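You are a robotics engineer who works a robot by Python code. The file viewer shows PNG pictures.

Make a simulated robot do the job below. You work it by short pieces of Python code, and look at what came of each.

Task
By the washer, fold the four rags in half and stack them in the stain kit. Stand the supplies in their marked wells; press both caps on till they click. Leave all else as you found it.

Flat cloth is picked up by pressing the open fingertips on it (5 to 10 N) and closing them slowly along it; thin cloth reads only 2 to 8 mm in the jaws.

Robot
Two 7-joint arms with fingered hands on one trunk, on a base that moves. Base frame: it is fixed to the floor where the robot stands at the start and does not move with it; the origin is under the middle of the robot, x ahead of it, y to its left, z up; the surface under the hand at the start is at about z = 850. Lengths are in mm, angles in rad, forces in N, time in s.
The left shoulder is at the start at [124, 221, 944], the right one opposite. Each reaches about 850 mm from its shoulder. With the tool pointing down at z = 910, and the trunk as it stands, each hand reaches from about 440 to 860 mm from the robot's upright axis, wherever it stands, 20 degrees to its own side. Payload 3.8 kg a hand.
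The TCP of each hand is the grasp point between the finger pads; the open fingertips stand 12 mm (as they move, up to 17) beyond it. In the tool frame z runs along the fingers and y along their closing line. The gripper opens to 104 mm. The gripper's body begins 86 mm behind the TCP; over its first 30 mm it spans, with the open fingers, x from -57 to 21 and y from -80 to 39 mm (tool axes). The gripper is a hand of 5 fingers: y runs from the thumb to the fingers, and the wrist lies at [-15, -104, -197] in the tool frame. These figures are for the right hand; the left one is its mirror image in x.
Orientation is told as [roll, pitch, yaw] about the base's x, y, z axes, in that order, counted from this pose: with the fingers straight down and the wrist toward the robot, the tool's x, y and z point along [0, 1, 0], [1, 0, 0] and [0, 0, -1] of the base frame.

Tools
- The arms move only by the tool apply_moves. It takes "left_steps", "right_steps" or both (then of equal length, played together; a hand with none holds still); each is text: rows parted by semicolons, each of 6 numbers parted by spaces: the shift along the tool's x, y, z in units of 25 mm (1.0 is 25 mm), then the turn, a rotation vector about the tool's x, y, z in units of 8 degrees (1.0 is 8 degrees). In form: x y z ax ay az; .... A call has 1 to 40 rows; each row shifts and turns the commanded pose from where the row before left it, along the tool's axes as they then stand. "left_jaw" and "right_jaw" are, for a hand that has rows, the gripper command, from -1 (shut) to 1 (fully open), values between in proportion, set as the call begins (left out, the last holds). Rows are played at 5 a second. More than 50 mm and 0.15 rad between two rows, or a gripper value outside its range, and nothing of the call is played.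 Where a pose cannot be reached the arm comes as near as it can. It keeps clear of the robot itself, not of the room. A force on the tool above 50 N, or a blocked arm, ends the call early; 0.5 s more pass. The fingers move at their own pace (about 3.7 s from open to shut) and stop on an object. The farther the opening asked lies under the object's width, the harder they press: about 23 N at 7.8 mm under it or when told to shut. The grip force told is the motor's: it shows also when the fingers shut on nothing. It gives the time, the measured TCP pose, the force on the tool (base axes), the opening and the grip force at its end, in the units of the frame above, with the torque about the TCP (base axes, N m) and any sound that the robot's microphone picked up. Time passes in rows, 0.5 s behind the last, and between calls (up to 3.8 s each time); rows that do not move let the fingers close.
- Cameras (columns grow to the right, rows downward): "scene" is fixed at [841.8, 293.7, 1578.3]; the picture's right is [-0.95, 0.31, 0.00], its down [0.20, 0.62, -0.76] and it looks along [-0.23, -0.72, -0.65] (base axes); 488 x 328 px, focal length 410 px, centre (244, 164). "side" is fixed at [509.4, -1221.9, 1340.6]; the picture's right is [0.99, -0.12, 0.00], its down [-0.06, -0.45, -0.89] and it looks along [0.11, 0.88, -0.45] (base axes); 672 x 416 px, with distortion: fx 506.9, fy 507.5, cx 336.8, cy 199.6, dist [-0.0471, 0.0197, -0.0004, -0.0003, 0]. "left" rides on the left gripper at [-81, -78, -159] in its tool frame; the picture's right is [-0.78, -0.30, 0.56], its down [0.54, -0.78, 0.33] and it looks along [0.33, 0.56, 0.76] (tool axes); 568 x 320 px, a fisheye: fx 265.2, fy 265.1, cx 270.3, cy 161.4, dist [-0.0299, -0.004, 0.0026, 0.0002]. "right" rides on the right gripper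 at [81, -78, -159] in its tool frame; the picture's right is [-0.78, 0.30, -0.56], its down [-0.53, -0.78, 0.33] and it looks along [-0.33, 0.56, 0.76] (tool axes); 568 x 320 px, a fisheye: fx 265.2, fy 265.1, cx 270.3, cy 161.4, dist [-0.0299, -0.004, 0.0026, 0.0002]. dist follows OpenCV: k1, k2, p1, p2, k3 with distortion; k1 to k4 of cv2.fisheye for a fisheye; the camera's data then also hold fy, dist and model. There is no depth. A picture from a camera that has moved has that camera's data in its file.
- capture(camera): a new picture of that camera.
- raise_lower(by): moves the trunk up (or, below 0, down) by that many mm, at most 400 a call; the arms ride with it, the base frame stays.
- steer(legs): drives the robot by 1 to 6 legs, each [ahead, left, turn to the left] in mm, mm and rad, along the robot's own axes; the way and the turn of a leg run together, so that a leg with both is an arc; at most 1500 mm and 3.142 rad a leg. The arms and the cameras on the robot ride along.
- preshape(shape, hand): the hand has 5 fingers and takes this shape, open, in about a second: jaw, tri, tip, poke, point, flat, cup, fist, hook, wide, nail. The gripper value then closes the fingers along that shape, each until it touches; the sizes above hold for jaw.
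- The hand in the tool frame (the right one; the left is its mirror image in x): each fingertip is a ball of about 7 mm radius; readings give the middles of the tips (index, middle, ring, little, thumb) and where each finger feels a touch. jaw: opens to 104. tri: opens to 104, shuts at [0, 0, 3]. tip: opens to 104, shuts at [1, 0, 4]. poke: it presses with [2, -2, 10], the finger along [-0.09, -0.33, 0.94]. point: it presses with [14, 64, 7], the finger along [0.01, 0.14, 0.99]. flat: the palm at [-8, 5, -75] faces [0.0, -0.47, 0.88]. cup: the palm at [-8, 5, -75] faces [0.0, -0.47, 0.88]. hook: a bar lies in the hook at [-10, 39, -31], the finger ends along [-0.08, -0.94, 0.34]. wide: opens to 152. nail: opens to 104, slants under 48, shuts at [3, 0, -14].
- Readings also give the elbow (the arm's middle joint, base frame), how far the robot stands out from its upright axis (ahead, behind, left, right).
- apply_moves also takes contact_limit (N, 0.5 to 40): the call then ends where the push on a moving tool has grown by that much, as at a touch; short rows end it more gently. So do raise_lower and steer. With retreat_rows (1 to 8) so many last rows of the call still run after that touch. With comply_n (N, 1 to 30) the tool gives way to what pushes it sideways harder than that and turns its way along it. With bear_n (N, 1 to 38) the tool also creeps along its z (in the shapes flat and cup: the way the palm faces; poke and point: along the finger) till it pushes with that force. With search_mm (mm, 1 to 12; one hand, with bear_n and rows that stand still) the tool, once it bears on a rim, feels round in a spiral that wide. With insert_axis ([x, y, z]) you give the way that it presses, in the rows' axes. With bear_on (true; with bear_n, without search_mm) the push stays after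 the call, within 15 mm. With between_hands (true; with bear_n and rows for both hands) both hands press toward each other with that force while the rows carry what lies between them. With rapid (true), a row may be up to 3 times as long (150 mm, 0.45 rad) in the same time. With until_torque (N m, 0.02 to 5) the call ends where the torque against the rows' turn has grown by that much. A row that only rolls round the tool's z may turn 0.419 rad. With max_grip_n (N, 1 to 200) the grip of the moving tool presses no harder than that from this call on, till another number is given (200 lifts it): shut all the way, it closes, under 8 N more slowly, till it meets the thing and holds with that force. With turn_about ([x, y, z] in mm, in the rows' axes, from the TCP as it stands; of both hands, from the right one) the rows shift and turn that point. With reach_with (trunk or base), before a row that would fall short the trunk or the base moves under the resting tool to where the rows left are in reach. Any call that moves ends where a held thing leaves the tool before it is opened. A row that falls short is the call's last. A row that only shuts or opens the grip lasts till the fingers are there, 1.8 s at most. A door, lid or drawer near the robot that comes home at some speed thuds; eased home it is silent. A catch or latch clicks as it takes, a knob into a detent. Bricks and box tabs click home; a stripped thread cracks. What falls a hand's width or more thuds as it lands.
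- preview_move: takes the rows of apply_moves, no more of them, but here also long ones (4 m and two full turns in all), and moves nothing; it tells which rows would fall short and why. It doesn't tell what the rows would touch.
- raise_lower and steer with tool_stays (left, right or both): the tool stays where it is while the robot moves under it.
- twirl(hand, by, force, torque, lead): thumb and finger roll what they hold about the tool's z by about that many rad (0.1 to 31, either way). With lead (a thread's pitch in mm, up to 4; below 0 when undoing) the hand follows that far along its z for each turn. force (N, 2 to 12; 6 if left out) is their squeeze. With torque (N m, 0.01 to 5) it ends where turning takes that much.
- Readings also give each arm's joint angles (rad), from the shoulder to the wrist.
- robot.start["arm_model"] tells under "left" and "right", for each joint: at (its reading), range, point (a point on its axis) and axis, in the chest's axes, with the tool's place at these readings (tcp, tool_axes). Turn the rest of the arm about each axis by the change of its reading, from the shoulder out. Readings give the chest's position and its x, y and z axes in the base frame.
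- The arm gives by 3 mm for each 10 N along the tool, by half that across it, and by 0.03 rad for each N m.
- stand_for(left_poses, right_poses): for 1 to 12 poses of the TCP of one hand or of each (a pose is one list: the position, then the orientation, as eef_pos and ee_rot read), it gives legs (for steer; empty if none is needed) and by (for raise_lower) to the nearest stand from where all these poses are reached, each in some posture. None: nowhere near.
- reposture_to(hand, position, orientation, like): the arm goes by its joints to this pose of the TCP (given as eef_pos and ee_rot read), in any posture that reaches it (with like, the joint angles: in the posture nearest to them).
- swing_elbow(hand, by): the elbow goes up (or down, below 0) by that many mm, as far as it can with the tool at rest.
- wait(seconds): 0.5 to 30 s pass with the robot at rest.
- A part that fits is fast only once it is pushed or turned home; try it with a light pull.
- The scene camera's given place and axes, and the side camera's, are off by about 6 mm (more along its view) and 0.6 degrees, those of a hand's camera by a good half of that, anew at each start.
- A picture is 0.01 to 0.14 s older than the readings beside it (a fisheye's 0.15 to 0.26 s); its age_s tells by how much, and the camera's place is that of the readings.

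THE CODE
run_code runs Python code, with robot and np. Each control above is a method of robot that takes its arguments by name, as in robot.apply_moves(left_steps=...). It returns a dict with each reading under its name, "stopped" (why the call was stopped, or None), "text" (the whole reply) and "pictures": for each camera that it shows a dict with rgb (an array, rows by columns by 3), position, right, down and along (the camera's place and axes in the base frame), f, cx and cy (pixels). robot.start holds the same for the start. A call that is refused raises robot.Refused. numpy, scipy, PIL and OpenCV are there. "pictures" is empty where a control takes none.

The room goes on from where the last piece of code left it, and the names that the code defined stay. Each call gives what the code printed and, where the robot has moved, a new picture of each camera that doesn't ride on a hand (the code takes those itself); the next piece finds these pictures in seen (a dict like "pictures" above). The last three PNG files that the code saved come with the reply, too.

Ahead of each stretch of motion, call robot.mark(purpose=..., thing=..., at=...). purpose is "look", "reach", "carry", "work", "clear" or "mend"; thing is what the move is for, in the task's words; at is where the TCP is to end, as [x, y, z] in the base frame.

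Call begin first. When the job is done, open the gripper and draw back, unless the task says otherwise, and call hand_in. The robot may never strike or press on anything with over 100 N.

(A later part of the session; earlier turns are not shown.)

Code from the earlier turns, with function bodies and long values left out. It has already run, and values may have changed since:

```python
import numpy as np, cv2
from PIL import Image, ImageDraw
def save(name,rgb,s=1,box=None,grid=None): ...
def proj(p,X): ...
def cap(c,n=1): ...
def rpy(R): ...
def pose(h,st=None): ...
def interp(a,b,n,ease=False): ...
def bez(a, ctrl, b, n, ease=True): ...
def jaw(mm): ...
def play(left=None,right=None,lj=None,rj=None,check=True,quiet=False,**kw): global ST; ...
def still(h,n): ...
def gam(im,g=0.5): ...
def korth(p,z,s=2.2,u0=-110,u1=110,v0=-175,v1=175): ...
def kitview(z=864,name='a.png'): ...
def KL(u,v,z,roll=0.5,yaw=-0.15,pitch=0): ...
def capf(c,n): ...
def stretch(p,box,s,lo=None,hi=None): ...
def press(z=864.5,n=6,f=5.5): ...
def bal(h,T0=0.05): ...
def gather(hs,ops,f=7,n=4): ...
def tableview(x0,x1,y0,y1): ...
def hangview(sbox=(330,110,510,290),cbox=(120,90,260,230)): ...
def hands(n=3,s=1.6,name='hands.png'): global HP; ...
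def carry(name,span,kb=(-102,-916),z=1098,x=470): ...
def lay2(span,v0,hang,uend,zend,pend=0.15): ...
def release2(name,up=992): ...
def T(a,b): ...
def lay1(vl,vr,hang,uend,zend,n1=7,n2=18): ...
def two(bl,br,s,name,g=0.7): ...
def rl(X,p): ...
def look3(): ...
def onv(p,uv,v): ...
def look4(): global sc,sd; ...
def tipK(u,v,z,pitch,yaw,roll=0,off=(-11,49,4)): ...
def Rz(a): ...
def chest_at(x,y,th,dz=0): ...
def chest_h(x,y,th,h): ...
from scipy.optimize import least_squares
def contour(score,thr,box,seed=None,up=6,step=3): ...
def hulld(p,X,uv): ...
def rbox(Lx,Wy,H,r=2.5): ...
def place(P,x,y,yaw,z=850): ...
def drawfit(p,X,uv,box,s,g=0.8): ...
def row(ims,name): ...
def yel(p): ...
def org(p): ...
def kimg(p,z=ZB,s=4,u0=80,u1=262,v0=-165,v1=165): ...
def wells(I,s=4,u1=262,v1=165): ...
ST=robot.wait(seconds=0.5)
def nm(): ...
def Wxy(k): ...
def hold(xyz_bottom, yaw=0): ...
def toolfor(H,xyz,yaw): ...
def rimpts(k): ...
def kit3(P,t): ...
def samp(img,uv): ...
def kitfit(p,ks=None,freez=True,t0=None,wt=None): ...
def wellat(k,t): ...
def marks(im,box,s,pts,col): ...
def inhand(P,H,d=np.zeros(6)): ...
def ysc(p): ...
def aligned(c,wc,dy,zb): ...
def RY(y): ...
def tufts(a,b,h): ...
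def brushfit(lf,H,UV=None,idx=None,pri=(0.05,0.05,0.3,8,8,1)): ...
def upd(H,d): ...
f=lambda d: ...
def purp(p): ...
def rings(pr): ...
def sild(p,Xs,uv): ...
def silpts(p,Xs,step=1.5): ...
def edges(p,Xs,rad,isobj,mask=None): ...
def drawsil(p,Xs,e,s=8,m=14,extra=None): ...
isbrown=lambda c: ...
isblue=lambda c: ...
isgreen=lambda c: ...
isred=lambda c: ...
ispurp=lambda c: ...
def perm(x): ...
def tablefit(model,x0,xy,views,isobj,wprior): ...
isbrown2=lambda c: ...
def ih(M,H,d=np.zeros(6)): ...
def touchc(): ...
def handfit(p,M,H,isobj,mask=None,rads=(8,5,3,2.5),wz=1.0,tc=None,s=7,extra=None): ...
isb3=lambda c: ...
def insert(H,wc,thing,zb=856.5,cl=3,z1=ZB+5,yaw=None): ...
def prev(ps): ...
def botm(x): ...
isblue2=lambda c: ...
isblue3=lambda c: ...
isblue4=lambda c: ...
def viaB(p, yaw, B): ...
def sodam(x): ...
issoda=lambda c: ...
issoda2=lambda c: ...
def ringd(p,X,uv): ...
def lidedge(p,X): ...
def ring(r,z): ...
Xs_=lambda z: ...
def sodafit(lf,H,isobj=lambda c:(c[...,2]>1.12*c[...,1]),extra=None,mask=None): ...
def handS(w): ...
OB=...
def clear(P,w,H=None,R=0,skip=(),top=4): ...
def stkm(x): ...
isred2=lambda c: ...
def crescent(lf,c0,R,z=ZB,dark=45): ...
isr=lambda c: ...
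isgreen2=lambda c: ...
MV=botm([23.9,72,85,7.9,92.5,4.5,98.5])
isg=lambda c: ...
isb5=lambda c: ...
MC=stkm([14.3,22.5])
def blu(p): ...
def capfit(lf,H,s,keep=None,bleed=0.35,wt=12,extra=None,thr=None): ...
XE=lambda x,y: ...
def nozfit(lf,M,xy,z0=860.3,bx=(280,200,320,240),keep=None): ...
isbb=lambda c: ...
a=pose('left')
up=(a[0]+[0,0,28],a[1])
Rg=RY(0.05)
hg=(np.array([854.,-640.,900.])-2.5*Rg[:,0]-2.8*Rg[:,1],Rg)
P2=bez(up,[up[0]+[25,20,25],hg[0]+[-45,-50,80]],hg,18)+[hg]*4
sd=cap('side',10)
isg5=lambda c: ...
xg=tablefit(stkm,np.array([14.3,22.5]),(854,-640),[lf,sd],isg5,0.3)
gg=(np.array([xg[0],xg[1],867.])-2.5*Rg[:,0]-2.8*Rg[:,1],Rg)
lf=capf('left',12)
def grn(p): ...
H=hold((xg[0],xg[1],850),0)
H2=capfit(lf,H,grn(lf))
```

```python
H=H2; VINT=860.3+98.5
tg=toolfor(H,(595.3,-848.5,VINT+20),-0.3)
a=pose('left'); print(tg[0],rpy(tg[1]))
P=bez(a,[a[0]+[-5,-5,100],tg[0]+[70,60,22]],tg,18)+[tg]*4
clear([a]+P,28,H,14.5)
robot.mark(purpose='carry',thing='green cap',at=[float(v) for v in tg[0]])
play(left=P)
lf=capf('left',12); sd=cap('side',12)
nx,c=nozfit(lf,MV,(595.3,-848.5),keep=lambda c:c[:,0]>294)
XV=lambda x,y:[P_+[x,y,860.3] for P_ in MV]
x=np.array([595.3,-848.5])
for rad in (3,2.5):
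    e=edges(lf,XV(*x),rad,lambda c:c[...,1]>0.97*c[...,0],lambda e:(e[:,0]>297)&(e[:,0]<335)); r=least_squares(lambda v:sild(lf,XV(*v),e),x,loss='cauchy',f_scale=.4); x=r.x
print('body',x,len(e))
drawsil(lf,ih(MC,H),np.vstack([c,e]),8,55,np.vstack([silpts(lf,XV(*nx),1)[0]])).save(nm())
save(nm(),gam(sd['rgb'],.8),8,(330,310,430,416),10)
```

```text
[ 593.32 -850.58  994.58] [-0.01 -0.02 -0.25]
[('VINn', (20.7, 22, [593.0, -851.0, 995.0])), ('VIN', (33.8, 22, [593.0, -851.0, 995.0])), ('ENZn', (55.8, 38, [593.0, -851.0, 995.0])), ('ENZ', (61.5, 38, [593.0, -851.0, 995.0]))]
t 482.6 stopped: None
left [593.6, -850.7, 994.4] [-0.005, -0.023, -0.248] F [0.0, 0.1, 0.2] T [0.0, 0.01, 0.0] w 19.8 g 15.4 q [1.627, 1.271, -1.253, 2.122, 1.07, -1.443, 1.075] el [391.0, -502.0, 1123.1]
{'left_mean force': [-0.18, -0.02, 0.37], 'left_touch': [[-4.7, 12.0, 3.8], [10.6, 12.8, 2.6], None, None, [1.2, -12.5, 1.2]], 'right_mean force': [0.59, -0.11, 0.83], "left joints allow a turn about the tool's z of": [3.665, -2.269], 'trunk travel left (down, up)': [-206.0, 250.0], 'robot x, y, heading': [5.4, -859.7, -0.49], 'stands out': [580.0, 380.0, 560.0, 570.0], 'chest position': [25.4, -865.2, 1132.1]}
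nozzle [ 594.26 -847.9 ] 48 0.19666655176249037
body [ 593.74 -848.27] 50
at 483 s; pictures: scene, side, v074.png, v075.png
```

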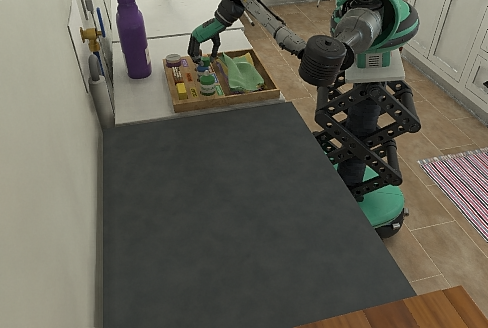

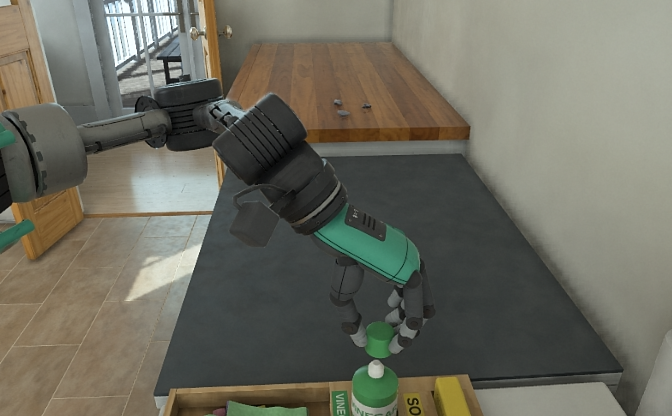

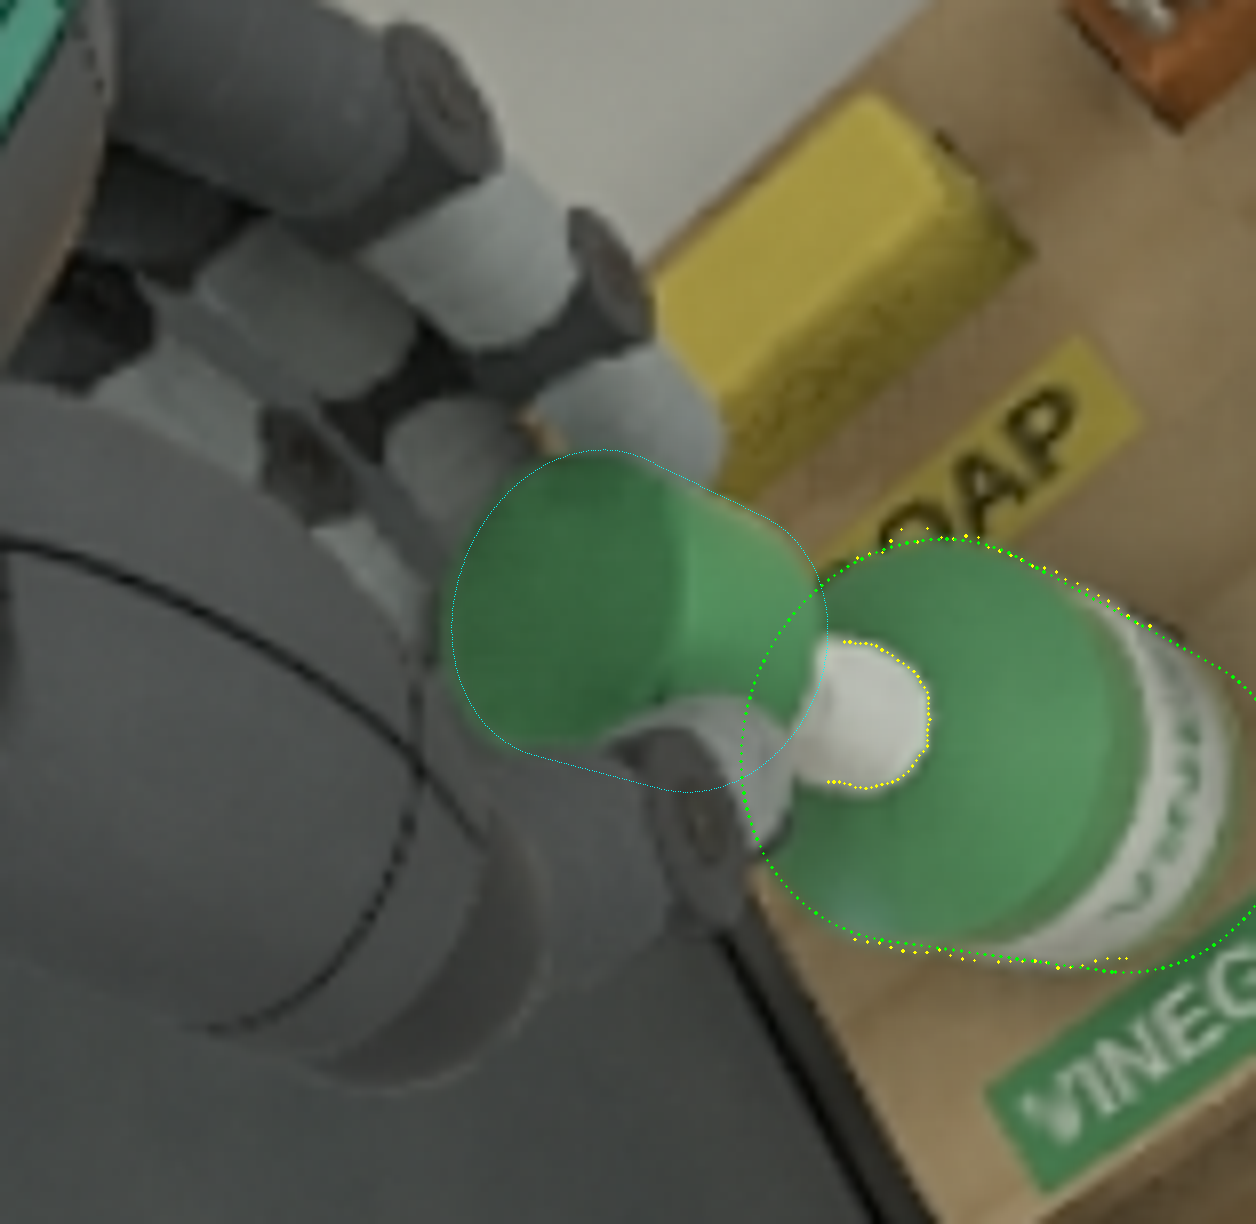

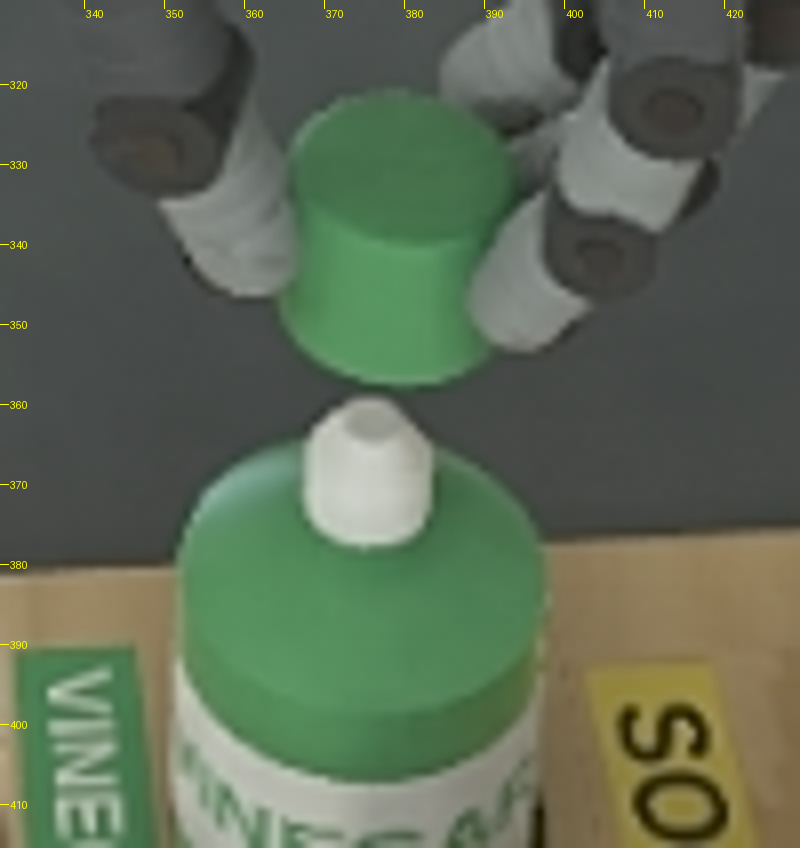

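```python
H=upd(H,np.array([0.8,-0.1,0,0,0,0]))
nz=np.array([593.8,-848.1])
_,c,Ro=inhand(np.zeros((1,3)),H); y=np.arctan2(Ro[1,0],Ro[0,0])
g1=toolfor(H,(*nz,VINT+5),y); g2=toolfor(H,(*nz,937),y); print(c,g1[0],rpy(g1[1]))
robot.mark(purpose='carry',thing='green cap',at=[float(v) for v in g2[0]+[0,0,7]])
play(left=interp(pose('left'),g1,3)+[g1]+interp(g1,g2,9),contact_limit=4,quiet=True)
brief=lambda:print(' | '.join(l for l in ST['text'].split('\n') if l.startswith(('left_eef','left_force','left_mean','heard','stopped','left_grip'))))
brief(); zb=inhand(np.zeros((1,3)),H)[1]; print('bottom',np.round(zb,1))
if ST['stopped'] and zb[2]<948.5:
    a=pose('left'); robot.mark(purpose='work',thing='green cap',at=[float(v) for v in a[0]-[0,0,3]])
    play(left=still('left',8),bear_n=15,quiet=True); brief(); print('bottom',np.round(inhand(np.zeros((1,3)),H)[1],1))
lf=capf('left',10); drawsil(lf,ih(MC,H),None,6,50,silpts(lf,XV(*nz),1.5)[0]).save(nm())
sd=cap('side',12); save(nm(),gam(sd['rgb'],.8),8,(330,330,430,416),10)
```

```text
[ 595.69 -847.81  978.61] [ 591.72 -850.98  979.59] [-0.01 -0.02 -0.25]
left_eef_pos: [591.5, -851.1, 961.4] | left_force: [-0.5, -0.1, 2.2] | left_gripper_width: 19.5 | left_grip_force: 19.3 | stopped in row 12 (left hand): the force on the tool changed by as much as was asked; the commanded pose now lies on the row's line, as far along as the tool got
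bottom [ 593.6 -848.2  945.6]
left_eef_pos: [591.5, -851.8, 959.5] | left_force: [-1.2, 1.7, 14.6] | left_mean force: [-0.99, 1.29, 11.75] | left_gripper_width: 18.0 | left_grip_force: 22.1 | heard: snap
bottom [ 593.8 -849.   943.7]
at 487 s; pictures: scene, side, v076.png, v077.png
```

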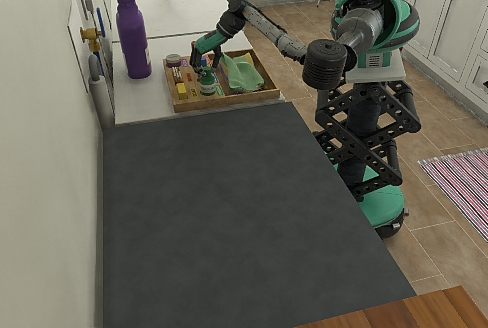

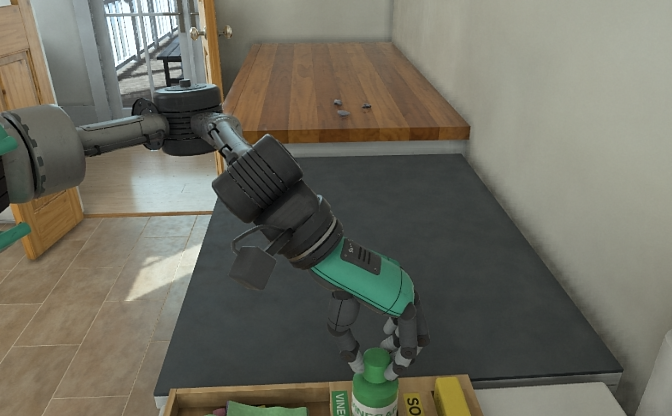

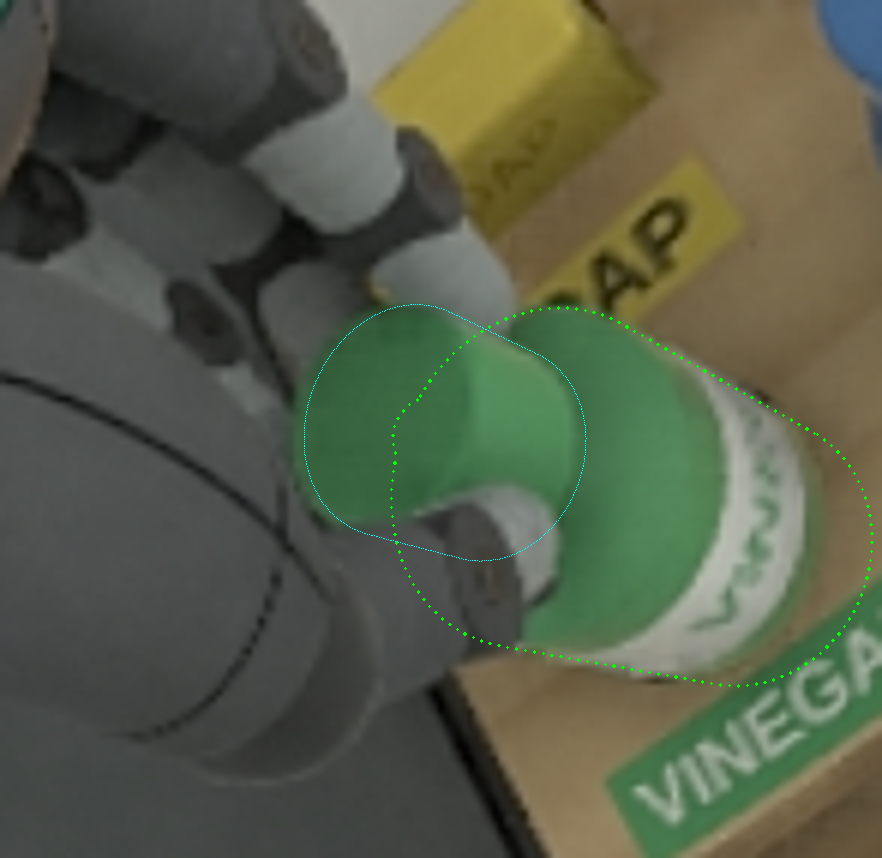

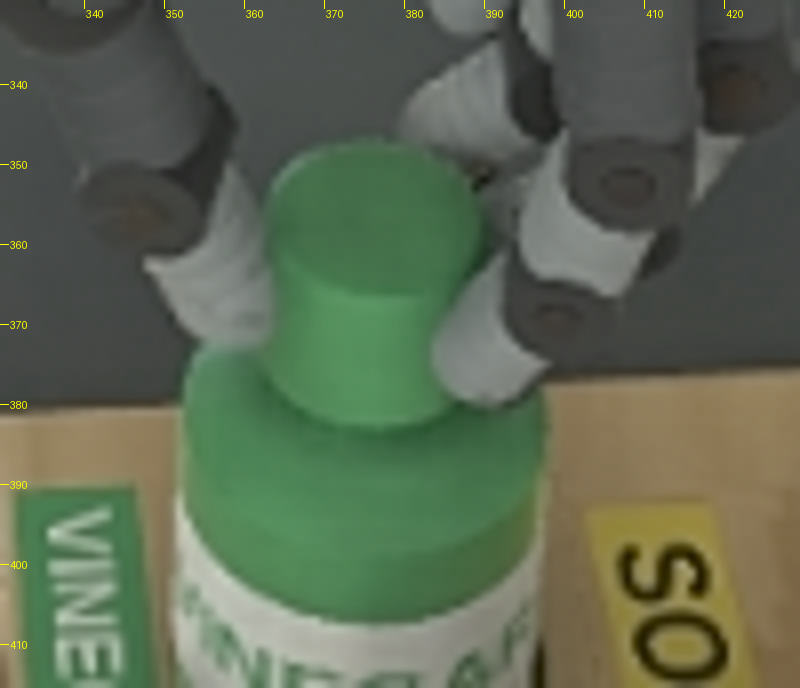

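```python
a=pose('left'); sd0=sd
g=(a[0]+[0,0,14],a[1])
robot.mark(purpose='work',thing='green cap',at=[float(v) for v in a[0]+[0,0,6]])
play(left=interp(a,g,4)+[g]*3,quiet=True); brief()
sd=cap('side',12)
row([save(None,gam(p['rgb'],.8),7,(335,335,420,416),10) for p in (sd0,sd)],nm())
```

```text
left_eef_pos: [592.2, -851.6, 963.8] | left_force: [-0.2, 0.2, -1.1] | left_mean force: [-0.05, 0.15, -1.06] | left_gripper_width: 18.0 | left_grip_force: 15.3
at 489 s; pictures: scene, side, v078.png
```

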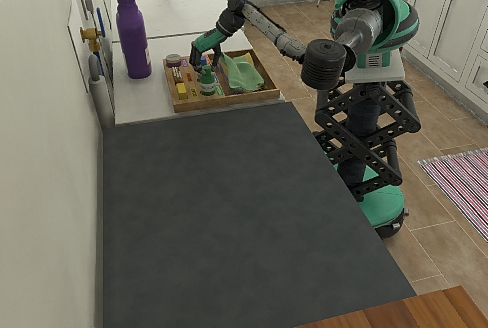

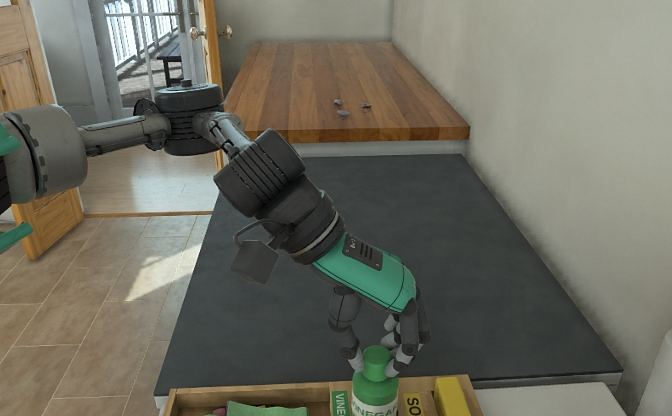

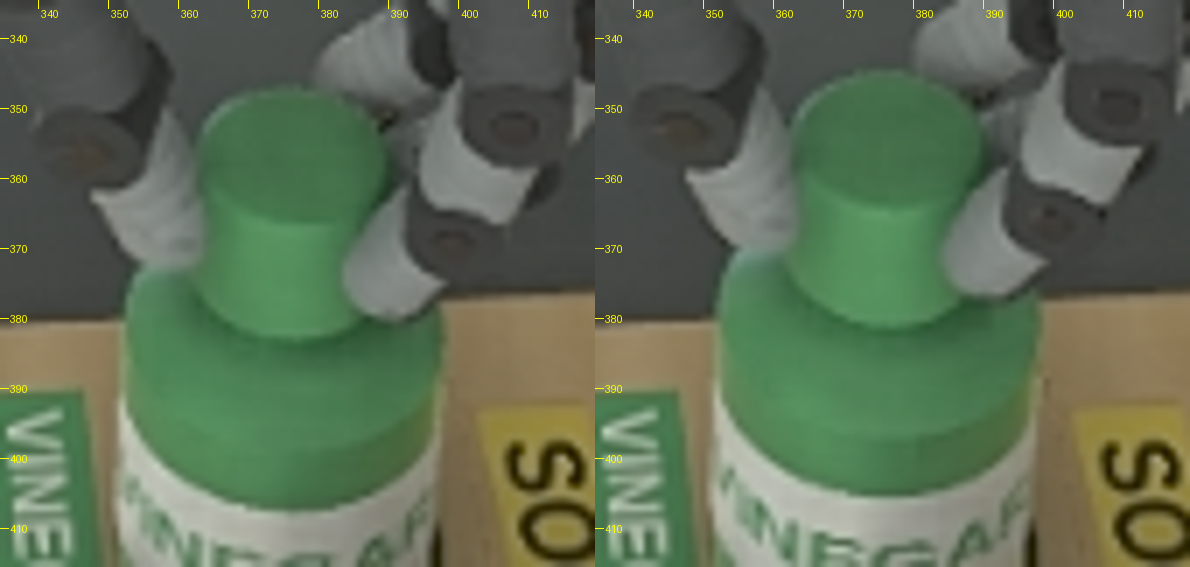

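```python
a=pose('left')
robot.mark(purpose='carry',thing='vinegar',at=[float(v) for v in a[0]-[0,0,3]])
play(left=interp(a,(a[0]-[0,0,4.5],a[1]),2),contact_limit=2,quiet=True); brief()
a=pose('left'); up=(a[0]+[0,0,30],a[1]); fin=(np.array([520.,-850.,1050.]),RY(-0.45))
robot.mark(purpose='clear',thing='green cap',at=[float(v) for v in fin[0]])
play(left=still('left',4)+interp(a,up,2)+bez(up,[up[0]+[0,0,40]],fin,8)+[fin]*3,lj=jaw(70))
lf=capf('left',10); sc=cap('scene',12); rt=capf('right',8)
save(nm(),gam(lf['rgb'],.8),2.5)
save(nm(),gam(sc['rgb'],.8),9,(150,25,295,125))
save(nm(),gam(rt['rgb'],.8),2)
```

```text
left_eef_pos: [592.0, -851.8, 960.6] | left_force: [-0.1, 0.1, -0.2] | left_gripper_width: 18.3 | left_grip_force: 15.9
t 494.3 stopped: None
left [520.3, -849.6, 1049.7] [-0.003, 0.0, -0.452] F [-0.4, 0.0, 0.5] T [0.04, -0.03, 0.03] w 70.2 g 0.0 q [1.679, 1.34, -1.087, 2.286, 1.312, -1.529, 0.946] el [375.8, -486.1, 1133.9]
{'left_mean force': [-0.41, 0.06, 0.43], 'right_mean force': [0.57, -0.21, 0.89], "left joints allow a turn about the tool's z of": [3.665, -2.269], 'trunk travel left (down, up)': [-206.0, 251.0], 'robot x, y, heading': [5.4, -859.7, -0.49], 'stands out': [580.0, 380.0, 570.0, 570.0], 'chest position': [25.3, -865.1, 1132.1]}
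at 494 s; pictures: scene, side, v079.png, v080.png, v081.png
```

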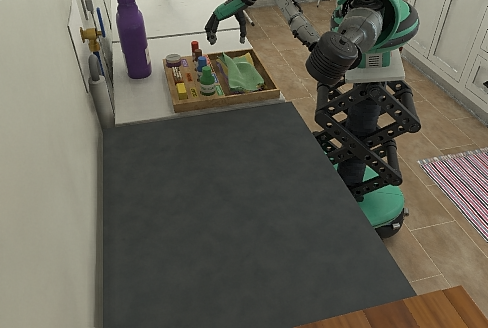

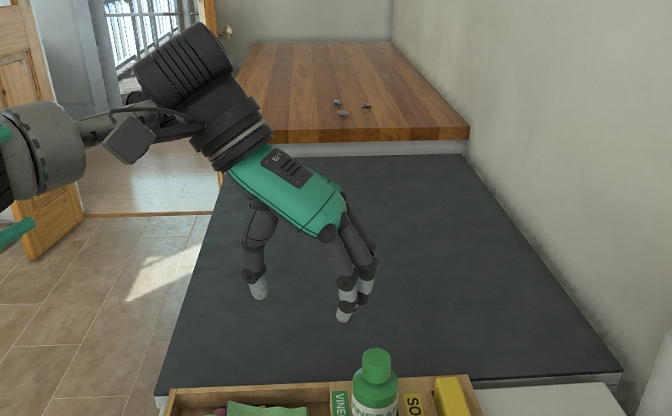

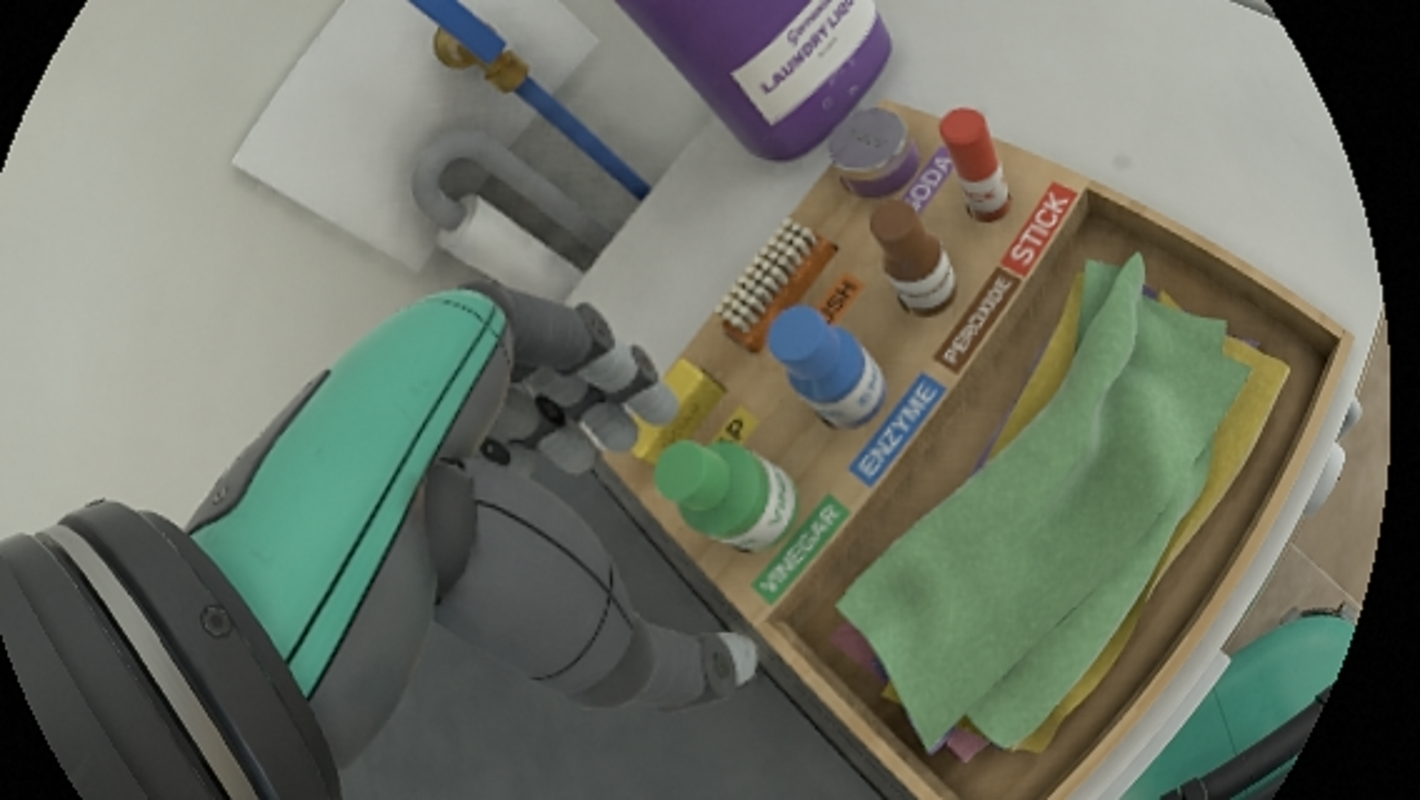

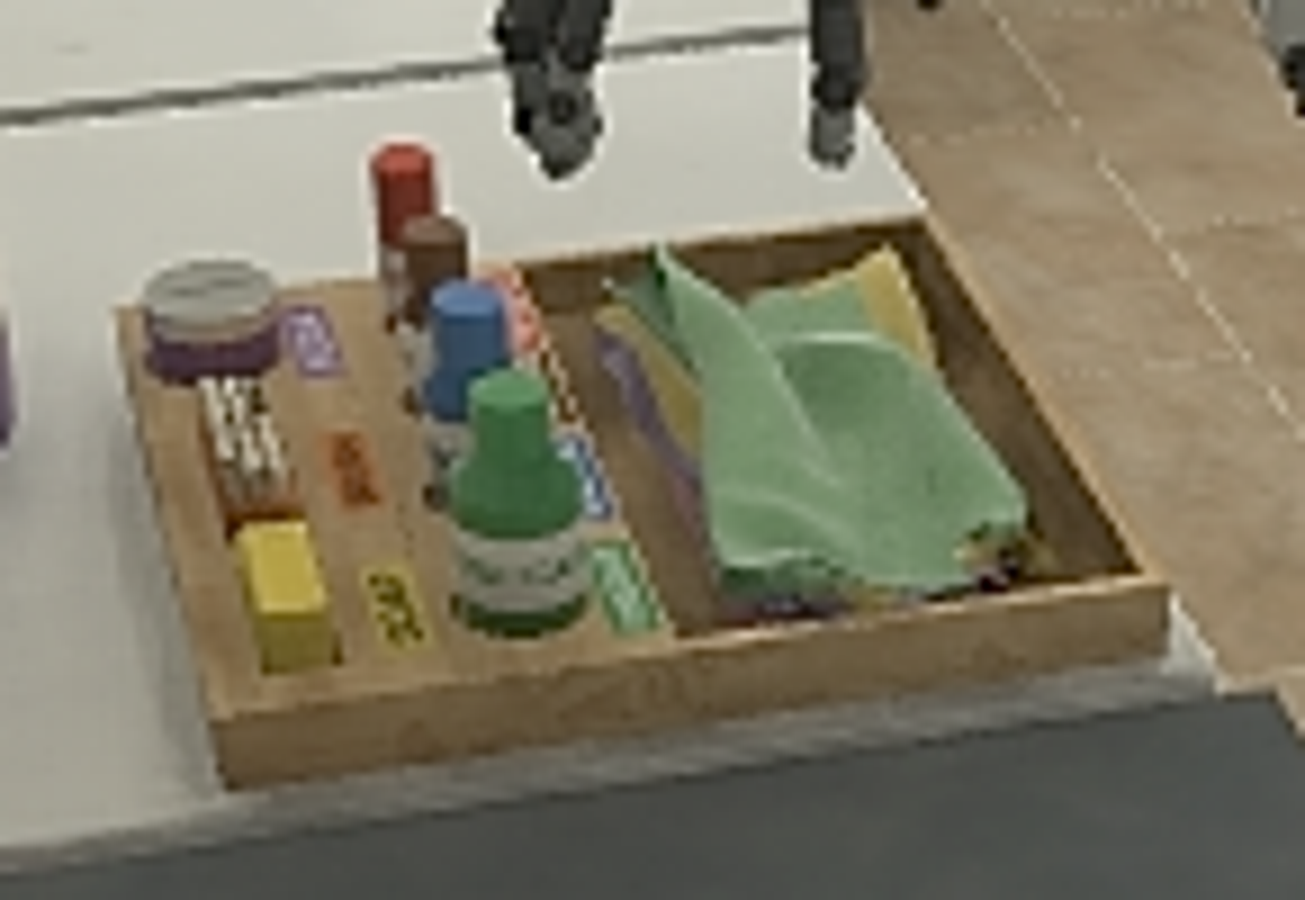

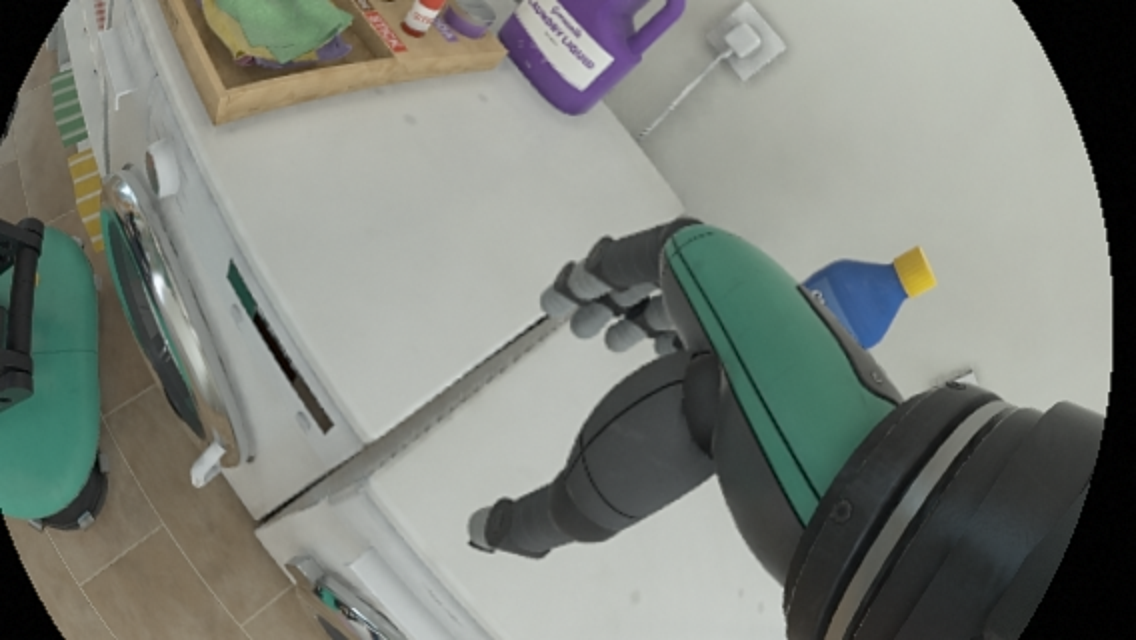

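```python
def topview(p,z,x0=340,x1=720,y0=-1140,y1=-770,s=2.6):
    xs_=np.arange(x1,x0,-1/s); ys_=np.arange(y1,y0,-1/s); Xg,Yg=np.meshgrid(xs_,ys_,indexing='ij')
    uv=proj(p,np.c_[Xg.ravel(),Yg.ravel(),np.full(Xg.size,z)]).reshape(*Xg.shape,2).astype(np.float32)
    im=Image.fromarray(np.clip(gam(cv2.remap(p['rgb'].astype(np.float32),uv[...,0],uv[...,1],cv2.INTER_CUBIC).clip(0,255),.8),0,255).astype(np.uint8)); d=ImageDraw.Draw(im)
    for x in range(x0+20,x1,20): d.line([(0,(x1-x)*s),(8,(x1-x)*s)],fill='yellow'); d.text((10,(x1-x)*s-5),str(x),fill='yellow')
    for y in range(y0+20,y1,40): d.line([((y1-y)*s,0),((y1-y)*s,8)],fill='yellow'); d.text(((y1-y)*s-12,10),str(y),fill='yellow')
    return im
topview(lf,885,x1=570,s=3.6).save(nm())
save(nm(),gam(rt['rgb'],.8),10,(90,0,200,50))
CAPS=[MC[0]+[590.9,-929.4,939.5],MC[0]+[593.8,-848.2,945]]
im=save(None,gam(lf['rgb'],.8),7,(245,105,375,235)); 
for X in CAPS: marks(im,(245,105,375,235),7,silpts(lf,[X],1)[0],(255,255,0))
im.save(nm())
```

```text
at 494 s; pictures: v082.png, v083.png, v084.png
```

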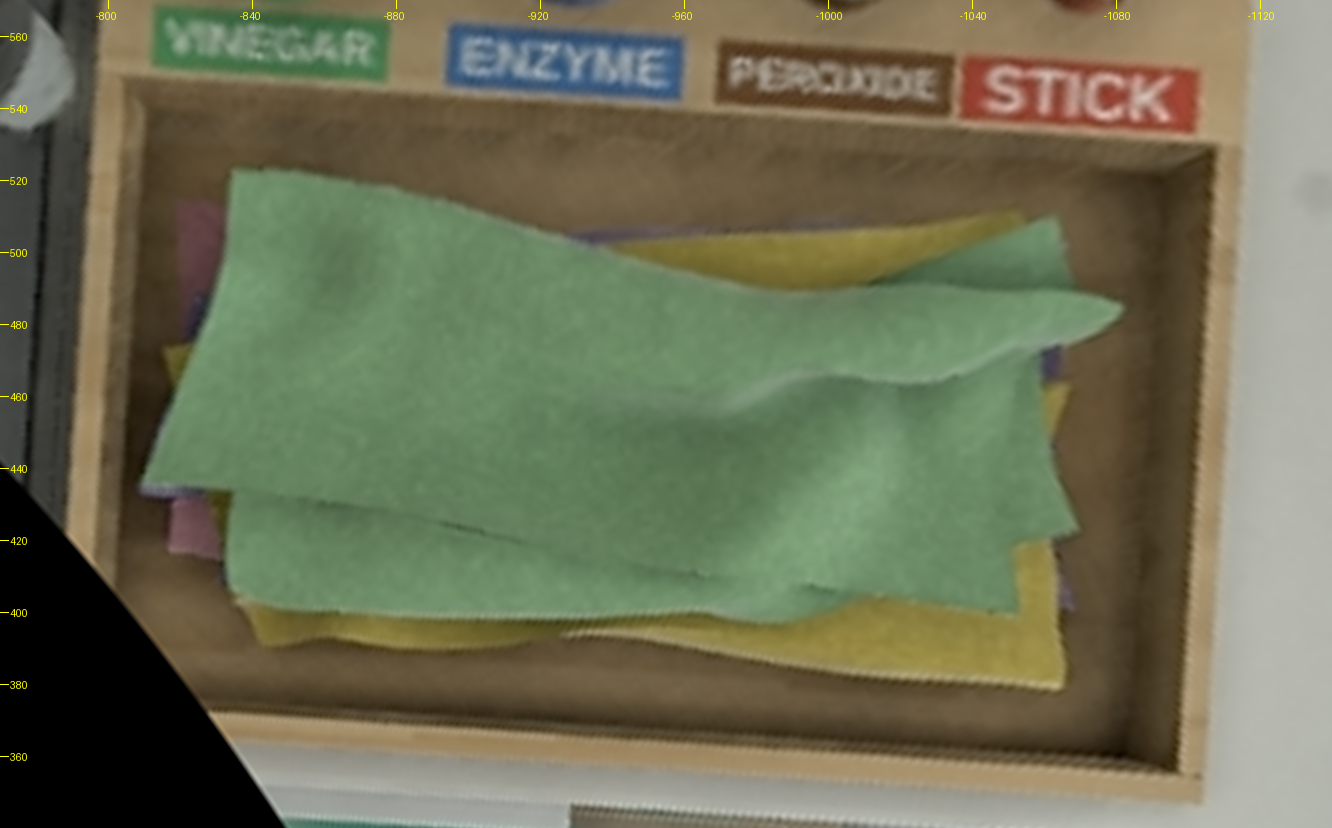

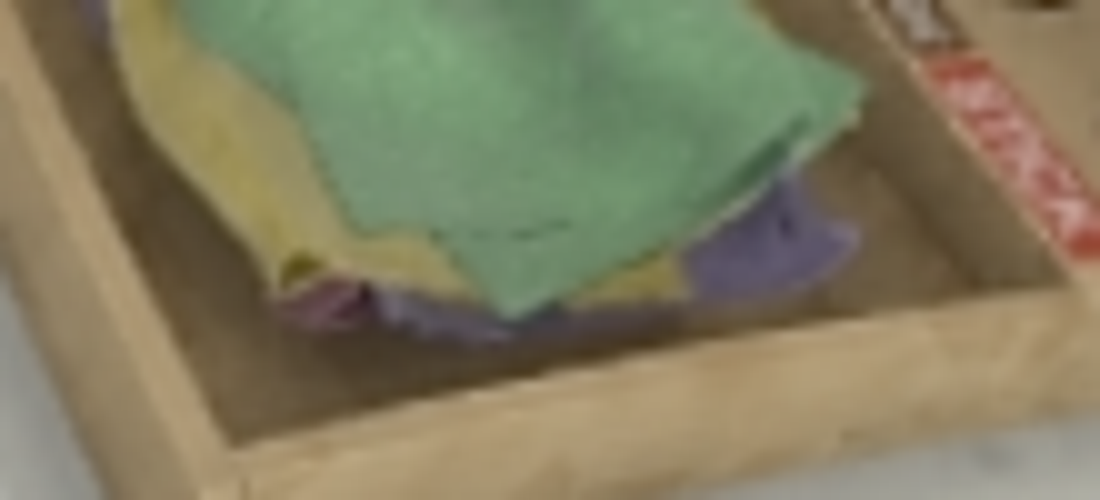

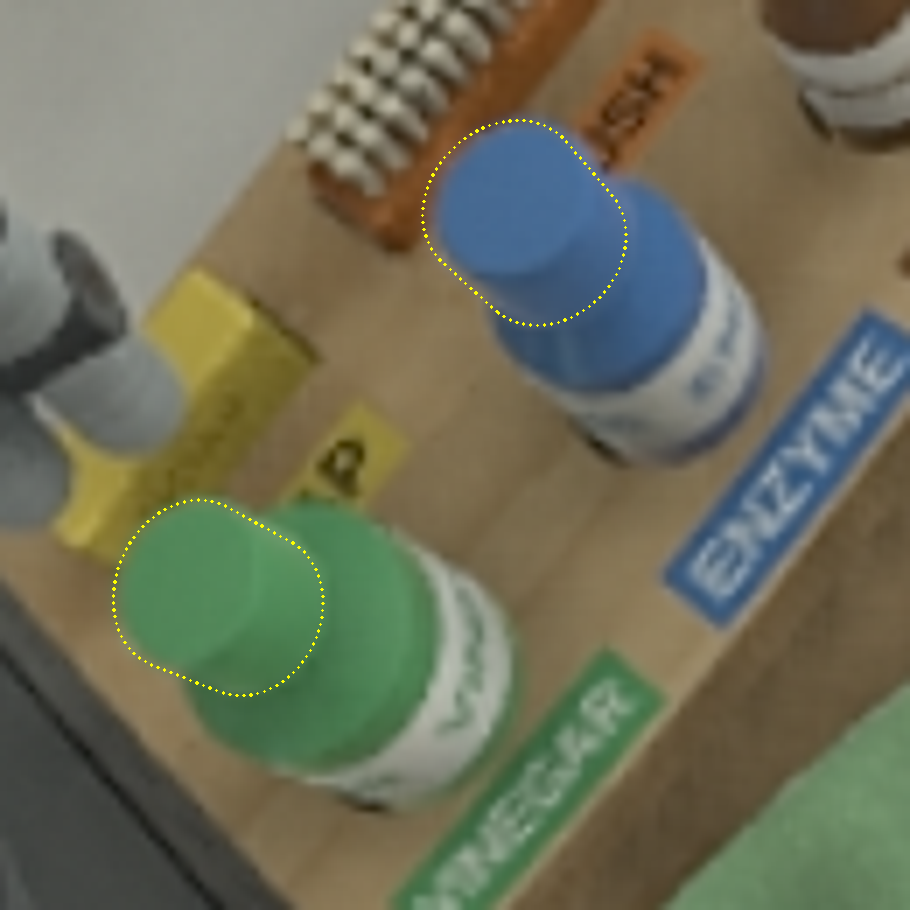

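Request:
hand_in()

```text
Handed in.
```

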